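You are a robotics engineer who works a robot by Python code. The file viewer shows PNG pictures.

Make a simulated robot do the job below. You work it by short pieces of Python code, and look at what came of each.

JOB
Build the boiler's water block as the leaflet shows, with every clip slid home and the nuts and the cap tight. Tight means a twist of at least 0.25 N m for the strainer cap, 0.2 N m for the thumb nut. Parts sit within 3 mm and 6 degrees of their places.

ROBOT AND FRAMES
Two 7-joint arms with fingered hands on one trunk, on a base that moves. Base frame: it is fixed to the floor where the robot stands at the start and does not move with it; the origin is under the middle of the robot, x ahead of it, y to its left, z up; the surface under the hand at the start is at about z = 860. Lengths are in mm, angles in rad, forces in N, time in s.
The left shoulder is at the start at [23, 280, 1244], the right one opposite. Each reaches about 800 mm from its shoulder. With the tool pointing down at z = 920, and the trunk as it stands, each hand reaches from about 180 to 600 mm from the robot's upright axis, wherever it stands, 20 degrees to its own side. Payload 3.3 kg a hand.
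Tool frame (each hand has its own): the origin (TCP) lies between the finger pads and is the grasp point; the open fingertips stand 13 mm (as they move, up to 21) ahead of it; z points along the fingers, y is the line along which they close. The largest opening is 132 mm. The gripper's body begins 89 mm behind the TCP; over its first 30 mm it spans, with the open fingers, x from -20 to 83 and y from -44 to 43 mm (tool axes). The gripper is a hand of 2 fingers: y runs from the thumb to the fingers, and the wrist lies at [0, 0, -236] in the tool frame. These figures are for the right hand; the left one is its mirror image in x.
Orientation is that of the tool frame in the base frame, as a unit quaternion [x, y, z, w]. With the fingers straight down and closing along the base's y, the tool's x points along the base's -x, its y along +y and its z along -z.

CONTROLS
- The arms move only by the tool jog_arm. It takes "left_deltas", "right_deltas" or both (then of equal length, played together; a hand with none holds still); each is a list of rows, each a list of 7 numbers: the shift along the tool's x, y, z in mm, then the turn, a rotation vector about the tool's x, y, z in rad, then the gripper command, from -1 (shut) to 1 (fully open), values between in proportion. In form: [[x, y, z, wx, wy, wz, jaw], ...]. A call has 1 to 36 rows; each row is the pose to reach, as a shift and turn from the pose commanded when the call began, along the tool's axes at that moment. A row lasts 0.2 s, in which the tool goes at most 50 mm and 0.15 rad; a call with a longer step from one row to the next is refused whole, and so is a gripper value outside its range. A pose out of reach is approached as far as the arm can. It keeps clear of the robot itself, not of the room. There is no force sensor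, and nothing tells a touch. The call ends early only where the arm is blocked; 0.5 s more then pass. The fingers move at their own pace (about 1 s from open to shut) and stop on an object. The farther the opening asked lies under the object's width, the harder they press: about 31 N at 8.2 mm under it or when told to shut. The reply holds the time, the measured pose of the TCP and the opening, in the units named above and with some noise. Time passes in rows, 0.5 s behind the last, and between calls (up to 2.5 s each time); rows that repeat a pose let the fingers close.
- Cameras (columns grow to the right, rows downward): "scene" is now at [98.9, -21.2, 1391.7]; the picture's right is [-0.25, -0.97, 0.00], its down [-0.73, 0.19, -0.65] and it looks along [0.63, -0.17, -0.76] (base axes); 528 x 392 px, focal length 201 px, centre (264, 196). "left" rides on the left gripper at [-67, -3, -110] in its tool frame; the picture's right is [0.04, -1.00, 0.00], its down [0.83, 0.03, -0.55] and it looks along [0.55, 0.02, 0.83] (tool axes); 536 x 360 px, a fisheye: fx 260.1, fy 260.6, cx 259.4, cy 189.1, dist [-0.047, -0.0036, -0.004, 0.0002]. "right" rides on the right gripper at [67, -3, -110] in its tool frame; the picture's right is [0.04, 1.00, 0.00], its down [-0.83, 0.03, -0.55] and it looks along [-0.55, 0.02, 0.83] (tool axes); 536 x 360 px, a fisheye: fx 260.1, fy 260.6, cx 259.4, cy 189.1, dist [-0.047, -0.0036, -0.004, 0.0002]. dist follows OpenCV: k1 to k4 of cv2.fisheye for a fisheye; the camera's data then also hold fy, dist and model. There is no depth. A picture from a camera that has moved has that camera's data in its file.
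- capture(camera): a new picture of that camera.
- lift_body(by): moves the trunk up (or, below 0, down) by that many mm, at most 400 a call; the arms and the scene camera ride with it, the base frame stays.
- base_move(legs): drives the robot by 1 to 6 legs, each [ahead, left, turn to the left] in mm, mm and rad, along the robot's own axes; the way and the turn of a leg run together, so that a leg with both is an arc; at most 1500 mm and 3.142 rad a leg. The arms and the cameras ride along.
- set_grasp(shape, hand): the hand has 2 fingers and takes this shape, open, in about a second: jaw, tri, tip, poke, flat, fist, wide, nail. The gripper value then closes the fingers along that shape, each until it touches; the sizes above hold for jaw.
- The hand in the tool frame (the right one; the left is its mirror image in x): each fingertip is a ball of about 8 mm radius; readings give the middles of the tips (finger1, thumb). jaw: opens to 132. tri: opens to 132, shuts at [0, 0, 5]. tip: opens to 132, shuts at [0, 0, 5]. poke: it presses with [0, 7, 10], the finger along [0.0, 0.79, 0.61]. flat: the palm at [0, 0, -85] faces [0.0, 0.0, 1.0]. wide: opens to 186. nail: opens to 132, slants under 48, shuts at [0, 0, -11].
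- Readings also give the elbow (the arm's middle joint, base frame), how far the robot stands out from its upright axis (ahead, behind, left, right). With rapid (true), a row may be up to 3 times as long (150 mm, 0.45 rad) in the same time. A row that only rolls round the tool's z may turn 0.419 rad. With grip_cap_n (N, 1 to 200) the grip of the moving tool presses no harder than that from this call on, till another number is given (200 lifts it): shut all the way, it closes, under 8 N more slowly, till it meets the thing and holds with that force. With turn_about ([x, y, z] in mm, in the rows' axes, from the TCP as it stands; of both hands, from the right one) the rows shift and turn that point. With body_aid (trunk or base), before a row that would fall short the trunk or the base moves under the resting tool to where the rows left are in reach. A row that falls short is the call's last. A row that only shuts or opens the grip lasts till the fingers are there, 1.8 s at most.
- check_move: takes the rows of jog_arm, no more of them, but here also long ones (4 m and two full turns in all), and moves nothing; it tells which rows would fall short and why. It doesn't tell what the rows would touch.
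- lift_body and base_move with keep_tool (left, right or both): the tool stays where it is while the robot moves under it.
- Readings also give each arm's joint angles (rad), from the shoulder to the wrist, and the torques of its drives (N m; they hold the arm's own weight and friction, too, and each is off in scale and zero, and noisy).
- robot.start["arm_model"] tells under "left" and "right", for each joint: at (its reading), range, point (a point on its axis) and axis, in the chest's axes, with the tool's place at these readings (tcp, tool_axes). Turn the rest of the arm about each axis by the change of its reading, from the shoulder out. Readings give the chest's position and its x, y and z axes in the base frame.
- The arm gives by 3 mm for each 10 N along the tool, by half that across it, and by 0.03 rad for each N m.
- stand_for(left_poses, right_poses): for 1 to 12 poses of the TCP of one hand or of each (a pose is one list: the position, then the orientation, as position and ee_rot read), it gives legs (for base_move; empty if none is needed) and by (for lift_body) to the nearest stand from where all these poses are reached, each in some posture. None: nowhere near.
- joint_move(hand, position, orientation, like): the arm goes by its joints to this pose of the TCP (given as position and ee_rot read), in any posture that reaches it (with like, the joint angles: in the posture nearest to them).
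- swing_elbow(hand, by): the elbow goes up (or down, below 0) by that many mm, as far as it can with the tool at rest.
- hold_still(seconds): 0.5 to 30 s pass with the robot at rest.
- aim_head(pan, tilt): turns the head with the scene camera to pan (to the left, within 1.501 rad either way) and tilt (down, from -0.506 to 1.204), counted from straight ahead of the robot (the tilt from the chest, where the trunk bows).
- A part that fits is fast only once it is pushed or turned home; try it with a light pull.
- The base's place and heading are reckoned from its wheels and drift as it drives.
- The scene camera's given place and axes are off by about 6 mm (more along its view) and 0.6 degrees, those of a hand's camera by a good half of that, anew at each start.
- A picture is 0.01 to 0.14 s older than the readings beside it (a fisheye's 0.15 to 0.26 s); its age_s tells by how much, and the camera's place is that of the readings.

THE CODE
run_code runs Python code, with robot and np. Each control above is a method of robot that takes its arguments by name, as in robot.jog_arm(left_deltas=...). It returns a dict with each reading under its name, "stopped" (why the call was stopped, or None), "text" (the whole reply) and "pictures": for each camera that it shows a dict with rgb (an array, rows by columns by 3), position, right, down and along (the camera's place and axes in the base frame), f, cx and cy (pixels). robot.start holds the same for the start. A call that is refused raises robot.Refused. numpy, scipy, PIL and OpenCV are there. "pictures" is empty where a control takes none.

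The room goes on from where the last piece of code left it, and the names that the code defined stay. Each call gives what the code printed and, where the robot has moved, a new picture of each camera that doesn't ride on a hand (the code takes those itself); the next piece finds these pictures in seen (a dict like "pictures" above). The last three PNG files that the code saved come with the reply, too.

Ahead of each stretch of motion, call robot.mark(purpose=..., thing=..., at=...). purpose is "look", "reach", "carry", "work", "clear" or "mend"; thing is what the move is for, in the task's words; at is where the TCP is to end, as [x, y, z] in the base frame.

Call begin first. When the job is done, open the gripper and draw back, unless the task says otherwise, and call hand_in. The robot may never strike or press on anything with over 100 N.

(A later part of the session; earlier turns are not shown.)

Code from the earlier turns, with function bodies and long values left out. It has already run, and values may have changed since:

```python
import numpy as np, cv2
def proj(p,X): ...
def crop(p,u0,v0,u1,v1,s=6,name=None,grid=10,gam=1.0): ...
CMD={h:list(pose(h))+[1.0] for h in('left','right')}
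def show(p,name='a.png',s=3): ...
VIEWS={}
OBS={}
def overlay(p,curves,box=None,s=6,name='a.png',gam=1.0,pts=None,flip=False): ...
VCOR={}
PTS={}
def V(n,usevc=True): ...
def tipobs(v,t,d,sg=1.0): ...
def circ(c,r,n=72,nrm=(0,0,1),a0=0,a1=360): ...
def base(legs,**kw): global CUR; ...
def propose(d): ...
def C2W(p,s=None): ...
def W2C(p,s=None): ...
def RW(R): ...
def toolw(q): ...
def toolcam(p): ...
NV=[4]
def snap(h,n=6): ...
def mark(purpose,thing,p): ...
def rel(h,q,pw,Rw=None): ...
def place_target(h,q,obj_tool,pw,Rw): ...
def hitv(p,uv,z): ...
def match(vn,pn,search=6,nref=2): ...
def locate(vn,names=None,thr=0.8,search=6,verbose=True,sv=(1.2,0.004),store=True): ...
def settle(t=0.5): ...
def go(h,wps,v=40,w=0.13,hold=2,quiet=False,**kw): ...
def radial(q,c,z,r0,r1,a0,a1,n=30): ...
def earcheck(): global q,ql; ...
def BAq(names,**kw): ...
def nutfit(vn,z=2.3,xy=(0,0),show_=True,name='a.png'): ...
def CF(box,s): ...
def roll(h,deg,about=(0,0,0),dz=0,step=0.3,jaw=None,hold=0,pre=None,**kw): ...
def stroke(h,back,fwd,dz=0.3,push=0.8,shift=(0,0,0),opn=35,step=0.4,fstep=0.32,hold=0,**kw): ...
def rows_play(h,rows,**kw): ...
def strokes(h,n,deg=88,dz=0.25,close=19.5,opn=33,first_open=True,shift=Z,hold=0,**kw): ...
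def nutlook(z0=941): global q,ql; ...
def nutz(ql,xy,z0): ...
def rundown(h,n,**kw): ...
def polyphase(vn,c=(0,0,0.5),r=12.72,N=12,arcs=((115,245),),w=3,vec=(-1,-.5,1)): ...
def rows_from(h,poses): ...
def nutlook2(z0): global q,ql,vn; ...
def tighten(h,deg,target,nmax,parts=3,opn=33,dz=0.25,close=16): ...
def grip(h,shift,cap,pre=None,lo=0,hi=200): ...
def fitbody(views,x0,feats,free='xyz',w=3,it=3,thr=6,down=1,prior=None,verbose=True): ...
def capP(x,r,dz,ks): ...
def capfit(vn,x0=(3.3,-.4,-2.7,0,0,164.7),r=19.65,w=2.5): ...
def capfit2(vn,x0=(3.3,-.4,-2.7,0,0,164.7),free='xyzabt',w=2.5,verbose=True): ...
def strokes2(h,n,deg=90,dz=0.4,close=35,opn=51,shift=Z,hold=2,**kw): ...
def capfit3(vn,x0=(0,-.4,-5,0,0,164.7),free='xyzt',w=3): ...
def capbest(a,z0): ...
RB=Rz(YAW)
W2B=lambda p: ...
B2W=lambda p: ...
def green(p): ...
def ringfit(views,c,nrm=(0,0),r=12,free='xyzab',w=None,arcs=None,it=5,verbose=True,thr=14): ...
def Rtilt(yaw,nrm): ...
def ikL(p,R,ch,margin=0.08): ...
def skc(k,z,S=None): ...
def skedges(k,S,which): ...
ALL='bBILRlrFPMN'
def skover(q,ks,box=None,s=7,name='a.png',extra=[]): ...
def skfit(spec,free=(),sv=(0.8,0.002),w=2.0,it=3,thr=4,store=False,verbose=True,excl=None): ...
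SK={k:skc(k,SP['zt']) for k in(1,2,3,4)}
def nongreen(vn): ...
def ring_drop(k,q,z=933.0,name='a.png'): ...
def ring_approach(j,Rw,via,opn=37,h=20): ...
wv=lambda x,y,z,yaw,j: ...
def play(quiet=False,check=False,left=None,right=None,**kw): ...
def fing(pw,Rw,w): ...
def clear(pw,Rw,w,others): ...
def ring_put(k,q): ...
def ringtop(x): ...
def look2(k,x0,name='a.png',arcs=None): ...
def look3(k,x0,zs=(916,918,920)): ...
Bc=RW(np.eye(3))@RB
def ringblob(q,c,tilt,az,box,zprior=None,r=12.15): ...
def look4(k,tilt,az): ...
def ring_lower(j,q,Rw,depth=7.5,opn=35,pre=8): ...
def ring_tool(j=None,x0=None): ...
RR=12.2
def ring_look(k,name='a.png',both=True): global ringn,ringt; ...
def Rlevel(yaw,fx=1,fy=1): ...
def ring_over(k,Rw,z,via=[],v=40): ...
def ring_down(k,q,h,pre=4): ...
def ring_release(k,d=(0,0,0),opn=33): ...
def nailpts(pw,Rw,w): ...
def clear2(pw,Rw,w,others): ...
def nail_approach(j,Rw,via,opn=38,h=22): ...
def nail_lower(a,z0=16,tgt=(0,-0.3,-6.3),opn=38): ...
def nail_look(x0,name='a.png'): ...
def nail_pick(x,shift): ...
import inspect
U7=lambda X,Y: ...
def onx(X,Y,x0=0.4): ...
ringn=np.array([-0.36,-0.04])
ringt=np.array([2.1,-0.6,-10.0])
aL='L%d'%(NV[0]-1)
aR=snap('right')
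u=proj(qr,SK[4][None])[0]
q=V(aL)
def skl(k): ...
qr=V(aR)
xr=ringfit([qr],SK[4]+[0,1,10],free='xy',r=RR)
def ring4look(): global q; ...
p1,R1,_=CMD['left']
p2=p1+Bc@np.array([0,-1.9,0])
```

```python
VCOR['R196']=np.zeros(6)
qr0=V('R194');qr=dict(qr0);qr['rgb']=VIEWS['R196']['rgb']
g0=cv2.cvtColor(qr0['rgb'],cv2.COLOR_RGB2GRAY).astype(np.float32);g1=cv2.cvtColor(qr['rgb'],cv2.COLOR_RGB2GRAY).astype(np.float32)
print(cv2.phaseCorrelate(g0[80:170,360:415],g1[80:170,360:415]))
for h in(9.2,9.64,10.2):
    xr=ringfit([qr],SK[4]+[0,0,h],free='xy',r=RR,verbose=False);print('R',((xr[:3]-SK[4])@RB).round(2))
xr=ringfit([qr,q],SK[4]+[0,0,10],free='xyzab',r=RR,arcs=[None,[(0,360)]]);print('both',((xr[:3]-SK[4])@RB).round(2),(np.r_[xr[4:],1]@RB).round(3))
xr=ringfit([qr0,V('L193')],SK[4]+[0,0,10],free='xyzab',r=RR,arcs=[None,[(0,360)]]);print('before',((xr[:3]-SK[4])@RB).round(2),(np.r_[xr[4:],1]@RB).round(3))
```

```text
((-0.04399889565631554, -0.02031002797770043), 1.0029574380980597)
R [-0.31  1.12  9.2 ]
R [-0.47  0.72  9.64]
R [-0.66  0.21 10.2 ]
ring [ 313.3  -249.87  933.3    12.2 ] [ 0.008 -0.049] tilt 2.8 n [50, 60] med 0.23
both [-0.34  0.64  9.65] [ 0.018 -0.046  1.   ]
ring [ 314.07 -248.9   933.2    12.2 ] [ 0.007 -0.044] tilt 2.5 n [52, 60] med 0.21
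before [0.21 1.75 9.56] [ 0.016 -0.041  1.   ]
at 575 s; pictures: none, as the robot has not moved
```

```python
p1,R1,_=CMD['left'];p2=p1+Bc@np.array([0.5,-0.6,0])
play(left=[[p2,R1,-1]]*2)
a_=snap('left');VCOR[a_]=VCOR['L195'].copy();skfit({a_:[(j,ALL) for j in(2,3,4)]},sv=(1.5,0.004),w=3,it=6,store=True,excl=nongreen(a_));q=V(a_)
b_=snap('right');qr=dict(qr0);qr['rgb']=VIEWS[b_]['rgb']
xr=ringfit([qr,q],SK[4]+[0,0,10],free='xyzab',r=RR);e=(xr[:3]-SK[4])@RB;print('both',e.round(2),(np.r_[xr[4:],1]@RB).round(3))
if np.abs(e[:2]).max()<0.6:
    mark('clear','green O-ring',CMD['left'][0]);q,x=ring_release(4,opn=36)
```

```text
t=575.7 stopped=None
 left p=[ 313.9 -255.7  923.6] err=[-0.5 -0.8  1.5] rot_err=[-0.002  0.008 -0.002] w=25.7 q=[ 1.35 -0.07 -1.97  1.76 -1.12 -0.62  1.37]
pic-reading [-0.7  0.6  1.2]
L197
{}
L197 [ 0.2  2.3 -1.2] [-0.1 -2.4  0.7] n 130
med px 0.3
pic-reading [ 0.3 -0.2  0.7]
R198
ring [ 313.29 -249.89  933.43   12.2 ] [ 0.022 -0.033] tilt 2.3 n [50, 60] med 0.21
both [-0.35  0.62  9.79] [ 0.029 -0.027  1.   ]
at 576 s; pictures: scene
```

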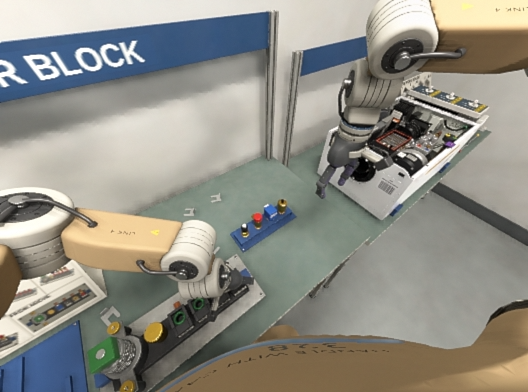

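```python
p1,R1,_=CMD['left'];p2=p1+Bc@np.array([0.3,-0.6,0])
play(left=[[p2,R1,-1]]*2)
a_=snap('left');VCOR[a_]=VCOR['L195'].copy();skfit({a_:[(j,ALL) for j in(2,3,4)]},sv=(1.5,0.004),w=3,it=6,store=True,excl=nongreen(a_));q=V(a_)
b_=snap('right');qr=dict(qr0);qr['rgb']=VIEWS[b_]['rgb']
xr=ringfit([qr,q],SK[4]+[0,0,10],free='xyzab',r=RR);e=(xr[:3]-SK[4])@RB;print('both',e.round(2),(np.r_[xr[4:],1]@RB).round(3))
if np.abs(e[:2]).max()<0.7:
    mark('clear','green O-ring',CMD['left'][0]);q,x=ring_release(4,opn=36)
```

```text
t=576.2 stopped=None
 left p=[ 314.2 -255.9  923.6] err=[-0.4 -0.3  1.5] rot_err=[-0.002  0.008 -0.   ] w=25.7 q=[ 1.35 -0.07 -1.97  1.76 -1.12 -0.62  1.37]
pic-reading [-0.7  0.7  1.1]
L199
{}
L199 [ 0.6  1.9 -1.1] [-1.8 -4.2 -1.4] n 129
med px 0.31
pic-reading [ 0.3 -0.3  0.6]
R200
ring [ 314.14 -250.89  933.46   12.2 ] [ 0.02  -0.028] tilt 2.0 n [51, 60] med 0.2
both [ 0.69 -0.18  9.81] [ 0.026 -0.023  1.   ]
t=577.8 stopped=None
 left p=[ 314.3 -256.   923.6] err=[-0.3 -0.4  1.5] rot_err=[-0.002  0.008 -0.   ] w=35.3 q=[ 1.35 -0.07 -1.97  1.76 -1.12 -0.62  1.37]
pic-reading [-0.8  0.7  1.2]
L201
too few {'scrNR': array([134.623,  97.389])}
ring [ 314.04 -255.66  910.99   12.2 ] [0.004 0.002] tilt 0.2 n [46] med 0.13
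ring - socket [  1.6   -4.87 -12.65]
at 578 s; pictures: scene, b.png
```

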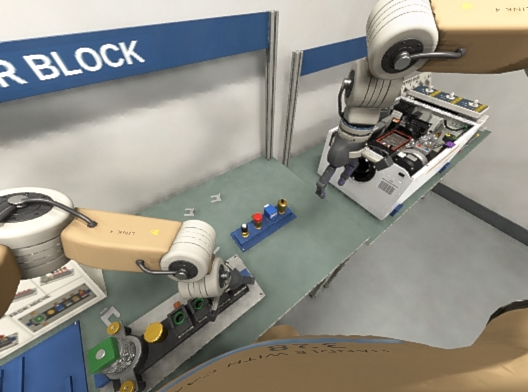

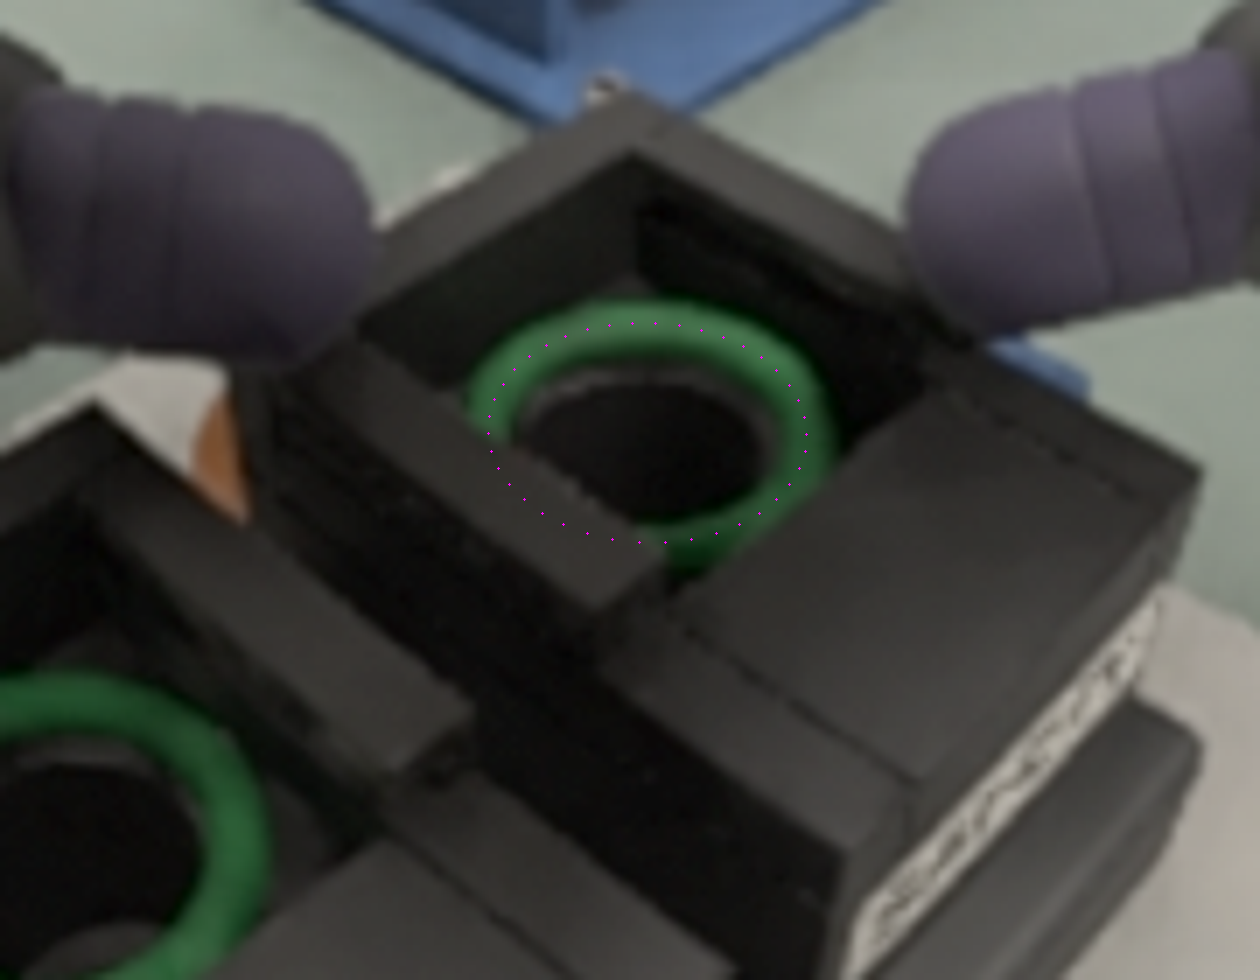

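```python
VCOR['L201']=VCOR['L199'].copy();skfit({'L201':[(j,ALL) for j in(2,3,4)]},sv=(1.5,0.004),w=3,it=6,store=True,excl=nongreen('L201'));q=V('L201')
x=ringfit([q],SK[4]+[0,0,-11],free='xyzab',r=RR,it=6);print(((x[:3]-SK[4])@RB).round(2))
show(q,'a.png')
crop(V('R194'),230,140,380,240,s=10,gam=0.8,grid=0).rotate(180).save('b.png')
print({k:(v['cam'],np.round(V(k)['position']).tolist()) for k,v in VIEWS.items() if k[0]=='R'})
```

```text
{}
L201 [ 0.8  2.  -1.3] [-2.8 -4.   0.4] n 146
med px 0.35
ring [ 314.54 -253.46  910.89   12.2 ] [-0.     0.005] tilt 0.3 n [46] med 0.13
[  1.62  -2.61 -12.75]
{'R0': ('right', [350.0, -229.0, 1266.0]), 'R3': ('right', [442.0, -181.0, 1267.0]), 'R18': ('right', [558.0, -104.0, 1081.0]), 'R19': ('right', [557.0, -105.0, 1051.0]), 'R20': ('right', [364.0, -27.0, 1138.0]), 'R23': ('right', [365.0, -28.0, 1130.0]), 'R25': ('right', [366.0, -28.0, 1112.0]), 'R27': ('right', [398.0, -222.0, 1009.0]), 'R28': ('right', [394.0, -205.0, 984.0]), 'R29': ('right', [384.0, -11.0, 1070.0]), 'R31': ('right', [382.0, -14.0, 1060.0]), 'R33': ('right', [382.0, -12.0, 1052.0]), 'R35': ('right', [382.0, -13.0, 1051.0]), 'R37': ('right', [396.0, 73.0, 1050.0]), 'R40': ('right', [398.0, 75.0, 1049.0]), 'R42': ('right', [387.0, -16.0, 1051.0]), 'R43': ('right', [399.0, 75.0, 1049.0]), 'R45': ('right', [397.0, 73.0, 1046.0]), 'R48': ('right', [386.0, -17.0, 1046.0]), 'R49': ('right', [378.0, -2.0, 1046.0]), 'R50': ('right', [375.0, 13.0, 1046.0]), 'R51': ('right', [374.0, 28.0, 1046.0]), 'R52': ('right', [533.0, -438.0, 1010.0]), 'R53': ('right', [530.0, -436.0, 982.0]), 'R54': ('right', [369.0, 82.0, 1074.0]), 'R56': ('right', [370.0, 80.0, 1063.0]), 'R57': ('right', [370.0, 81.0, 1052.0]), 'R59': ('right', [352.0, 0.0, 1050.0]), 'R61': ('right', [353.0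, -1.0, 1047.0]), 'R63': ('right', [349.0, 3.0, 1047.0]), 'R65': ('right', [371.0, 78.0, 1045.0]), 'R66': ('right', [376.0, 65.0, 1046.0]), 'R67': ('right', [378.0, 49.0, 1046.0]), 'R68': ('right', [512.0, -188.0, 1016.0]), 'R69': ('right', [512.0, -187.0, 988.0]), 'R70': ('right', [348.0, -103.0, 1067.0]), 'R71': ('right', [348.0, -101.0, 1053.0]), 'R72': ('right', [347.0, -102.0, 1049.0]), 'R73': ('right', [496.0, -448.0, 1019.0]), 'R74': ('right', [494.0, -447.0, 997.0]), 'R75': ('right', [346.0, -103.0, 1071.0]), 'R76': ('right', [350.0, -100.0, 1054.0]), 'R77': ('right', [349.0, -103.0, 1074.0]), 'R78': ('right', [349.0, -103.0, 1074.0]), 'R81': ('right', [548.0, -361.0, 1025.0]), 'R83': ('right', [554.0, -356.0, 985.0]), 'R84': ('right', [554.0, -356.0, 985.0]), 'R85': ('right', [387.0, -94.0, 1076.0]), 'R86': ('right', [390.0, -94.0, 1056.0]), 'R87': ('right', [388.0, -92.0, 1050.0]), 'R88': ('right', [388.0, -92.0, 1049.0]), 'R89': ('right', [309.0, -73.0, 1049.0]), 'R90': ('right', [306.0, -75.0, 1047.0]), 'R91': ('right', [306.0, -75.0, 1046.0]), 'R92': ('right', [306.0, -74.0, 1045.0]), 'R93': ('right', [307.0, -74.0, 1045.0]), 'R94': ('right', [305.0, -75.0, 1044.0]), 'R95': ('right', [306.0, -74.0, 1044.0]), 'R96': ('right', [306.0, -74.0, 1045.0]), 'R97': ('right', [307.0, -75.0, 1043.0]), 'R98': ('right', [308.0, -74.0, 1044.0]), 'R99': ('right', [325.0, -92.0, 1044.0]), 'R100': ('right', [412.0, -256.0, 1140.0]), 'R107': ('right', [147.0, -515.0, 1139.0]), 'R122': ('right', [153.0, -516.0, 1243.0]), 'R148': ('right', [147.0, -517.0, 1259.0]), 'R152': ('right', [148.0, -515.0, 1259.0]), 'R183': ('right', [148.0, -515.0, 1260.0]), 'R194': ('right', [148.0, -515.0, 1256.0]), 'R196': ('right', [146.0, -517.0, 1259.0]), 'R198': ('right', [146.0, -517.0, 1259.0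]), 'R200': ('right', [146.0, -517.0, 1259.0])}
at 578 s; pictures: a.png, b.png
```

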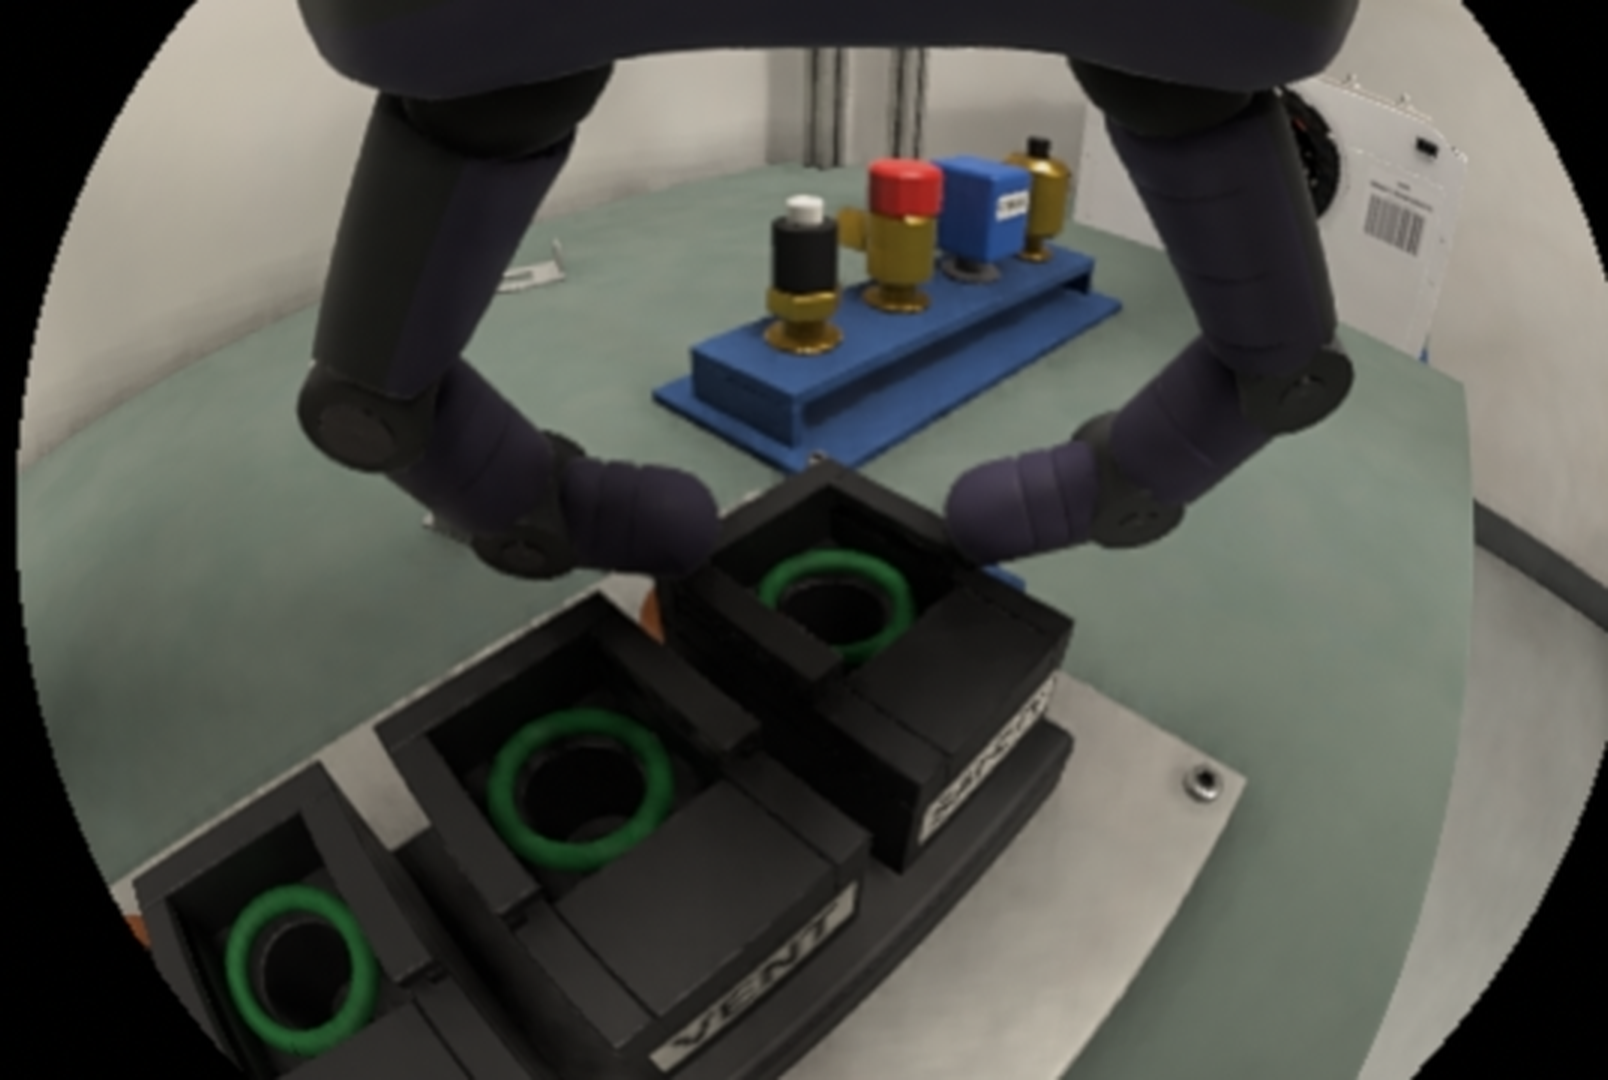

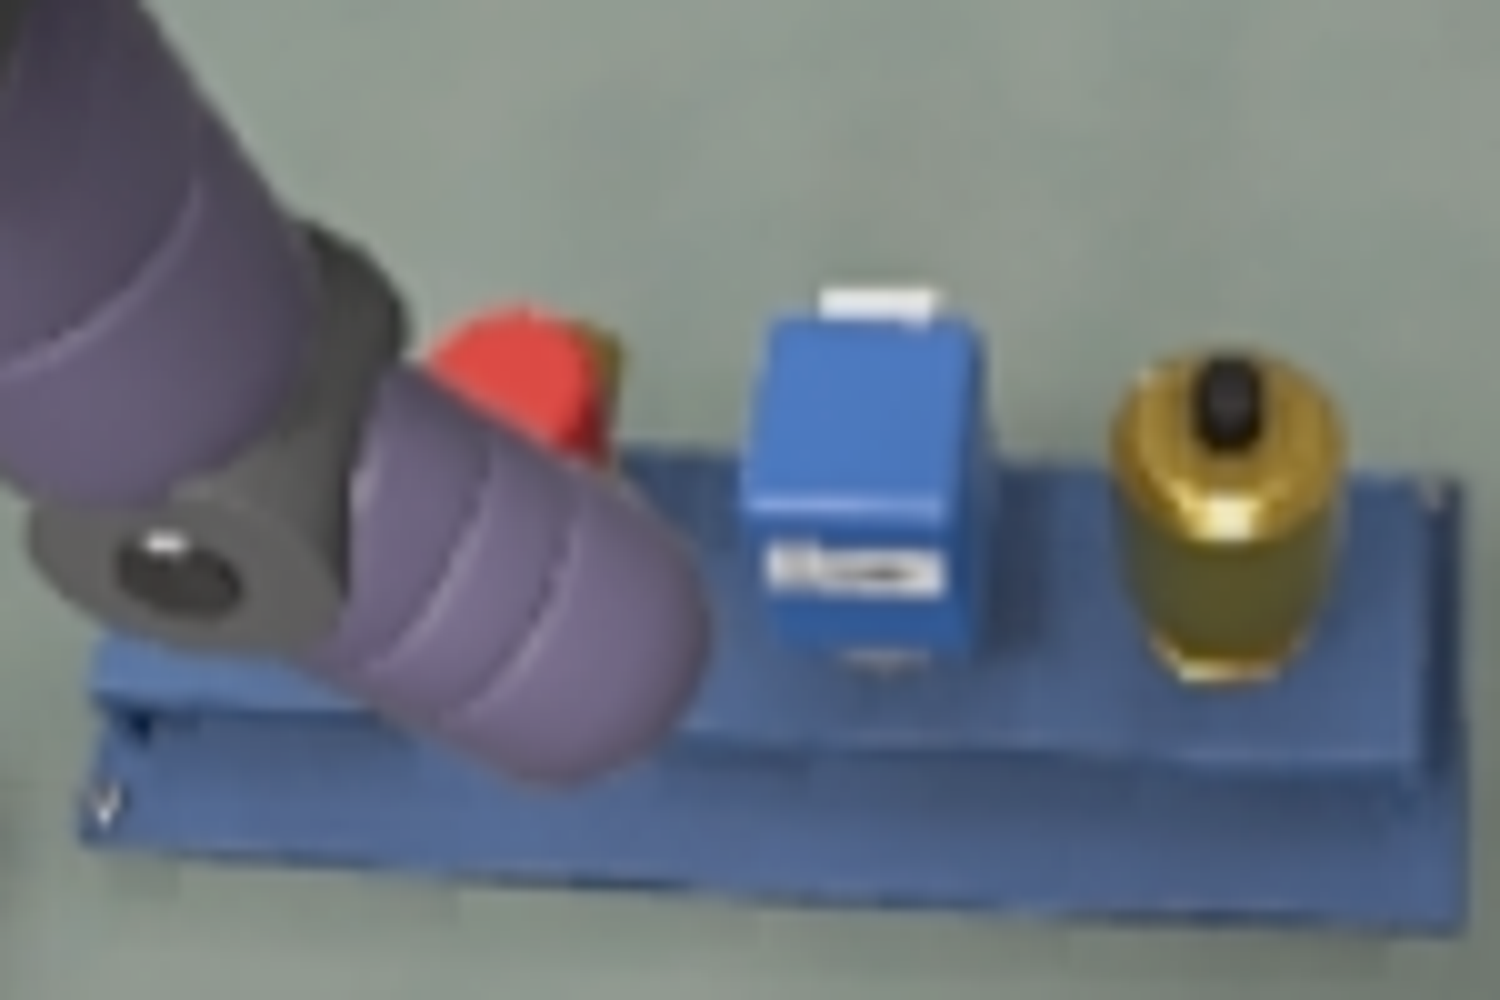

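```python
FIT0={'S':(410,-390),'R':(400,-445),'B':(388,-500),'V':(375,-555)}
for vn in VIEWS:
    qq=V(vn)
    try:
        P=np.array([[*v,920] for v in FIT0.values()]);uv=proj(qq,P);d=np.linalg.norm(P-qq['position'],axis=1)
        ok=(uv[:,0]>15)&(uv[:,0]<520)&(uv[:,1]>5)&(uv[:,1]<350)&((P-qq['position'])@qq['along']>0)
        if ok.any() and d[ok].min()<330: print(vn,ok.astype(int),d.round(0))
    except Exception as e: print(vn,e)
show(V('R73'),'a.png');show(V('R52'),'b.png');show(V('R107'),'c.png')
```

```text
R52 [1 0 0 0] [159. 160. 181. 216.]
R73 [1 1 0 0] [144. 138. 156. 189.]
R74 [1 1 0 0] [128. 122. 141. 178.]
R81 [1 0 0 0] [176. 200. 237. 280.]
R107 [1 1 1 1] [364. 342. 326. 318.]
L137 [1 1 1 0] [327. 369. 414. 462.]
L166 [1 0 0 0] [298. 342. 388. 436.]
L179 [1 1 1 0] [305. 349. 395. 443.]
L180 [1 0 0 0] [300. 344. 391. 439.]
L181 [1 0 0 0] [300. 344. 390. 439.]
L192 [1 1 1 1] [284. 325. 369. 416.]
L193 [1 1 1 1] [283. 325. 369. 417.]
L195 [1 1 1 1] [282. 324. 369. 416.]
L197 [1 1 1 1] [282. 324. 369. 416.]
L199 [1 1 1 1] [282. 323. 368. 415.]
L201 [1 1 1 1] [281. 323. 368. 415.]
at 578 s; pictures: a.png, b.png, c.png
```

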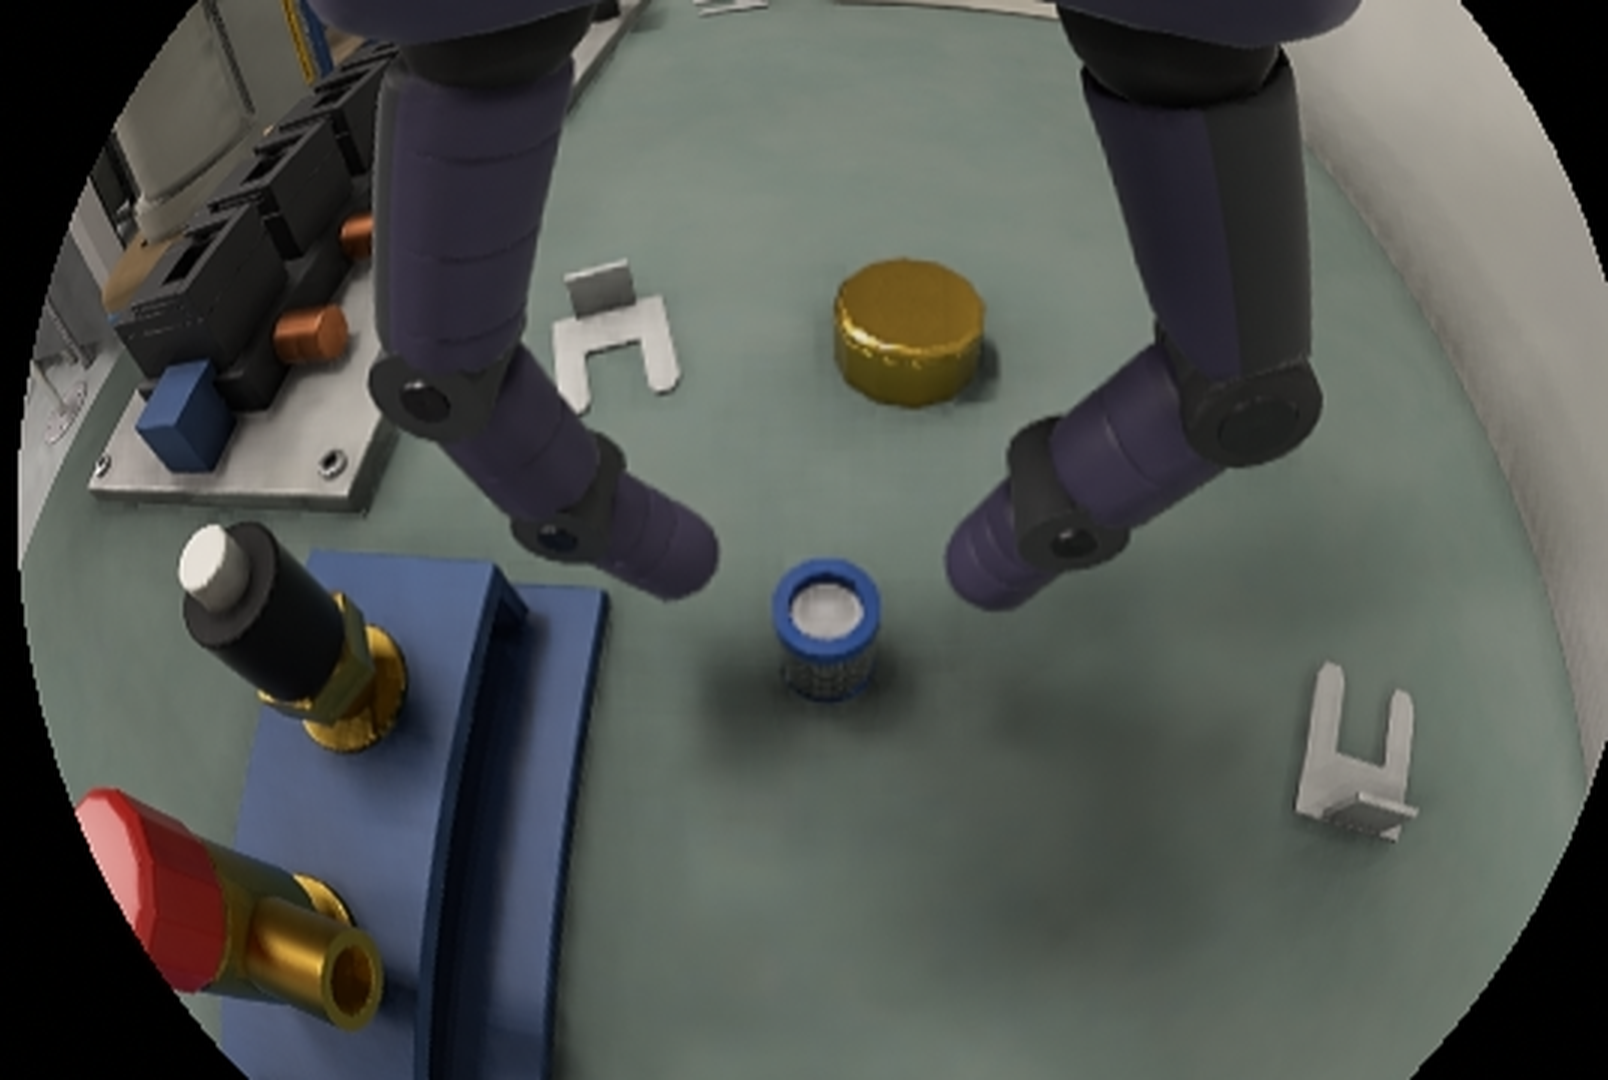

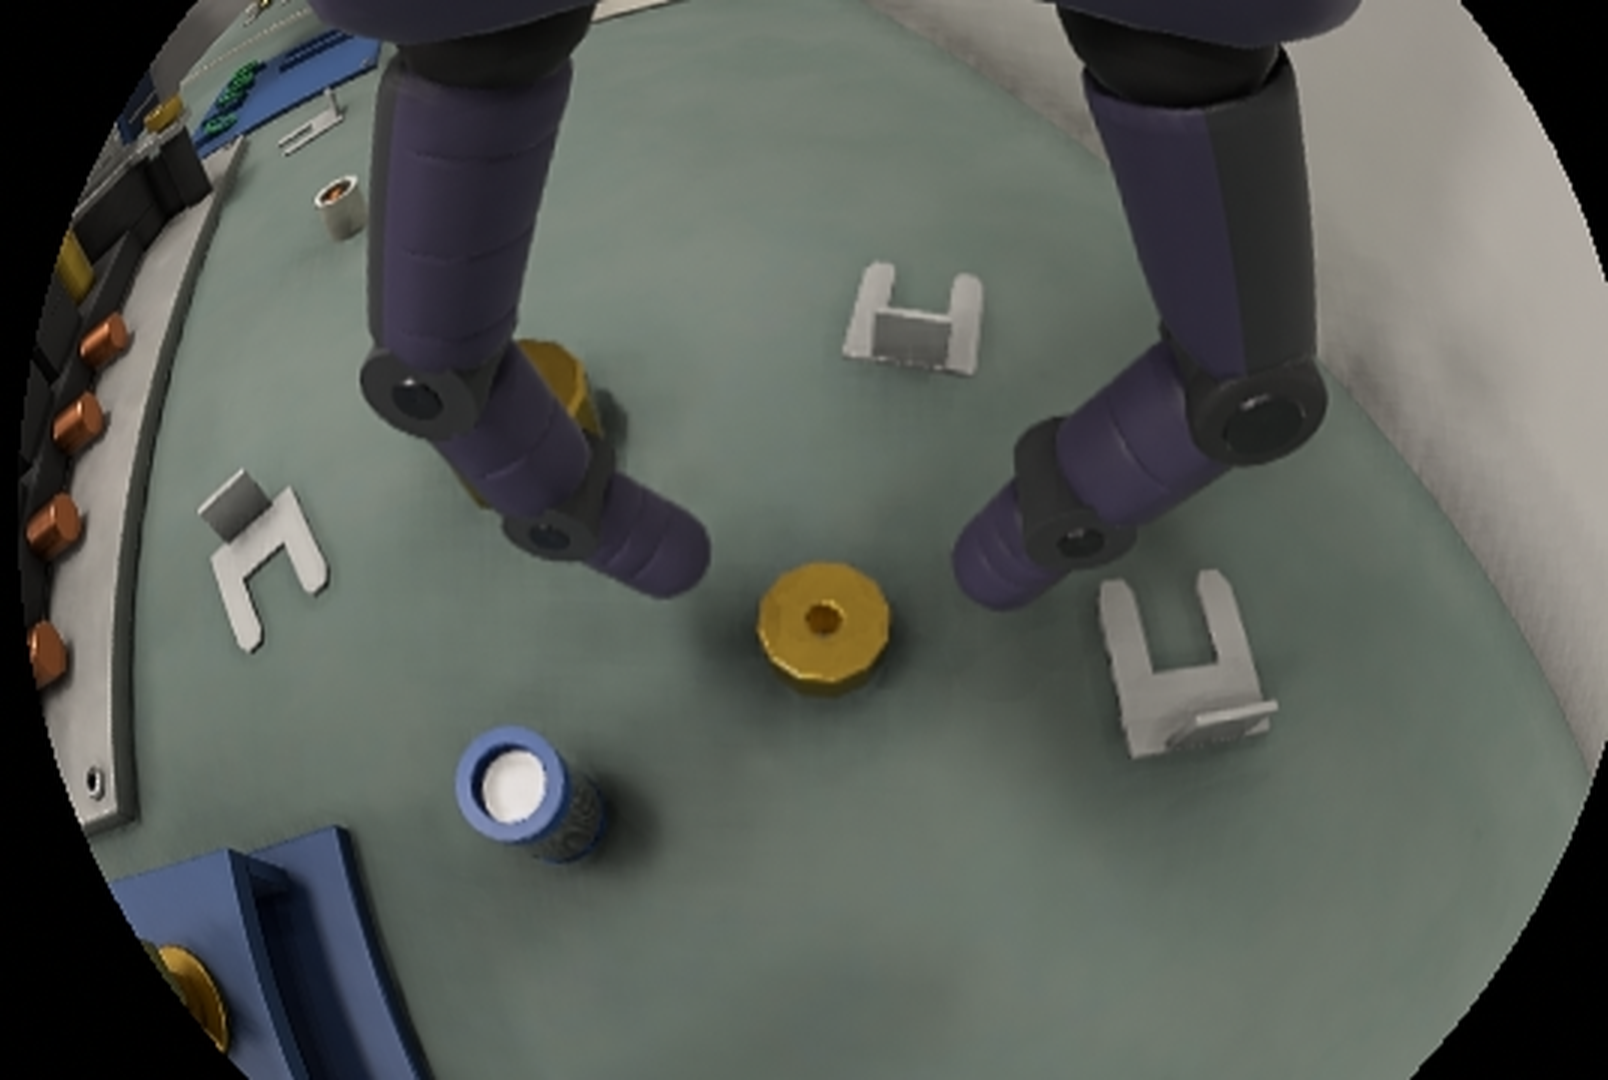

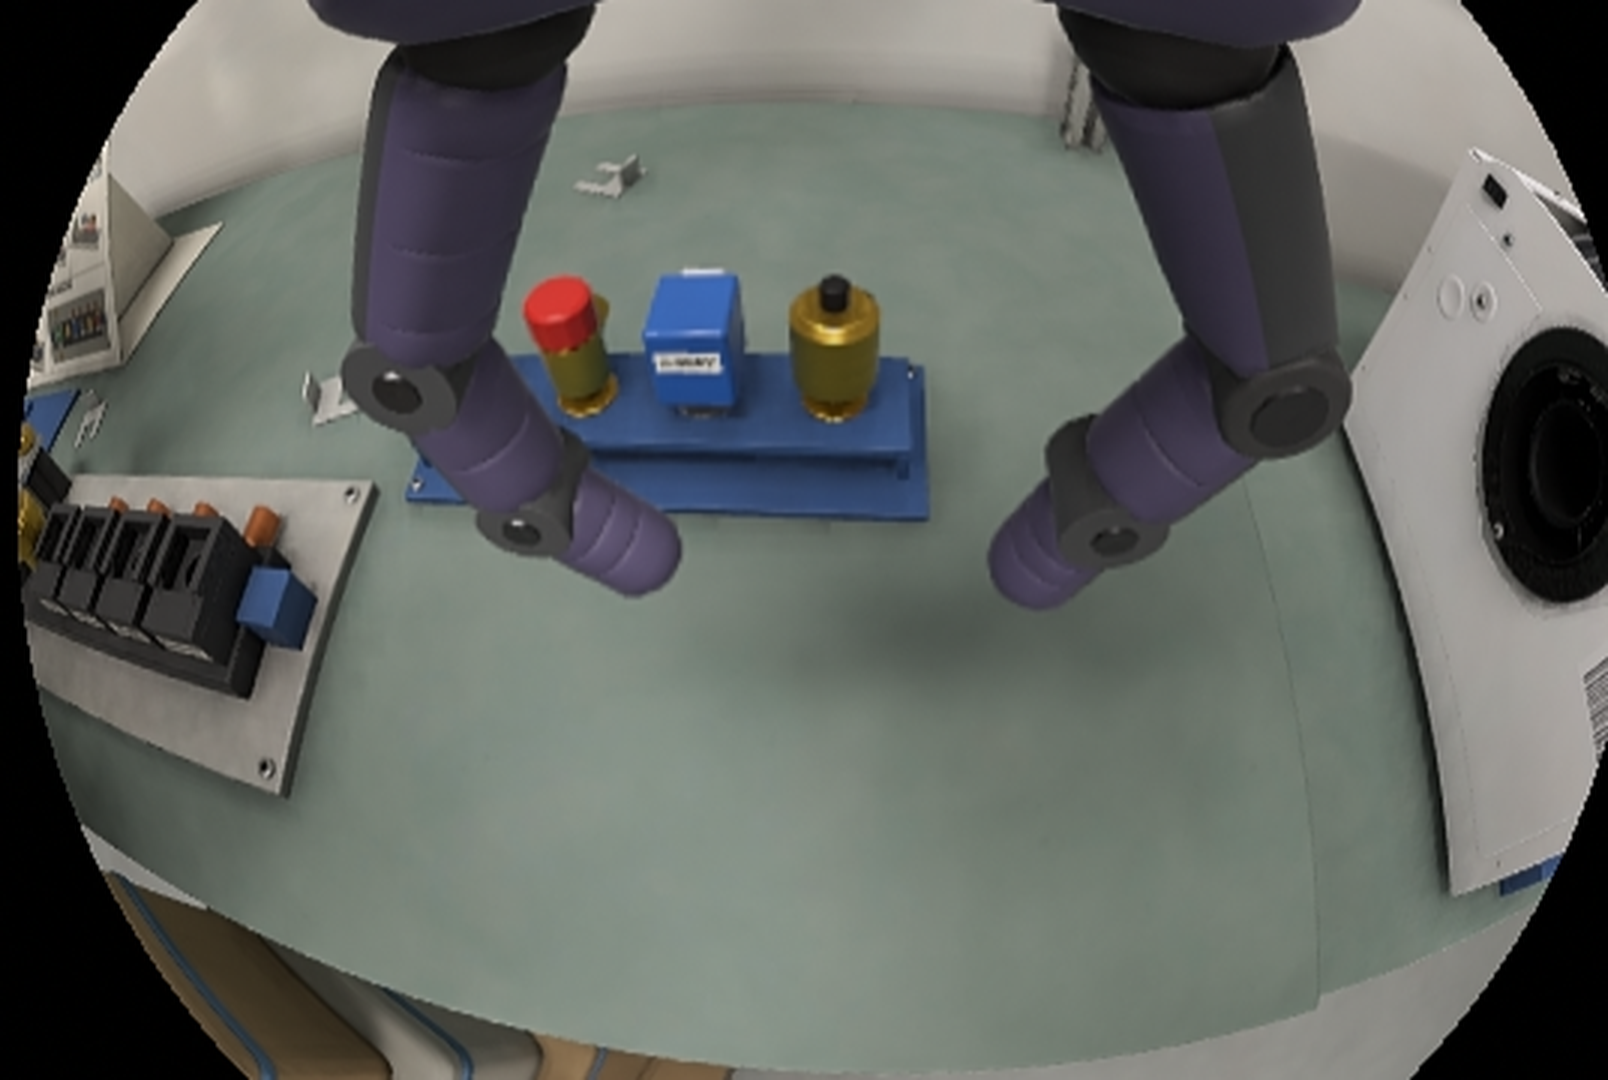

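```python
def zoom(vn,box,s,name,gam=0.8):
    crop(VIEWS[vn],*box,s=s,gam=gam,grid=0).rotate(180).save(name)
    return lambda X,Y:(box[2]-X/s-.5,box[3]-Y/s-.5)
Z1=zoom('L201',(150,195,330,325),9,'a.png');Z2=zoom('R107',(215,175,415,285),8,'b.png');Z3=zoom('R73',(320,0,536,200),6,'c.png')
print({k:np.round(v,1).tolist() for k,v in PTS.items()})
print([k for k in OBS if k[0] in('R107','R73','R194','L201','R148')])
```

```text
{'brass': [359.6, -37.3, 929.3], 'earL': [635.4, -51.7, 865.1], 'earR': [607.3, -180.6, 864.8], 'g1': [469.6, 307.2, 874.9], 'g2': [465.7, 254.7, 874.8], 'imp': [517.2, 157.6, 889.2], 'mtop': [622.3, -115.9, 947.7], 'nut1': [454.6, -186.5, 873.5], 'scrFL': [460.6, 89.0, 871.2], 'scrFR': [374.0, -311.4, 870.5], 'scrNL': [319.7, 119.5, 871.9], 'scrNR': [232.9, -281.0, 869.7], 'shaft': [375.4, 36.4, 908.4], 'studF': [439.8, 22.3, 938.9], 'studN': [311.1, 50.2, 939.1], 'trayFR': [568.4, 108.6, 866.9], 'trayNL': [447.2, 336.1, 865.9], 'eF': [438.8, 23.0, 951.1], 'eN': [309.6, 50.0, 951.4], 'cap': [544.1, -296.0, 877.4], 'cv': [522.7, -122.2, 879.1], 'nut2': [571.5, -385.9, 872.3], 'rackFL': [374.6, -349.7, 866.9], 'str': [505.6, -384.6, 885.2]}
[('R107', 'scrFR'), ('R107', 'scrNR'), ('R107', 'rackFL')]
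at 578 s; pictures: a.png, b.png, c.png
```

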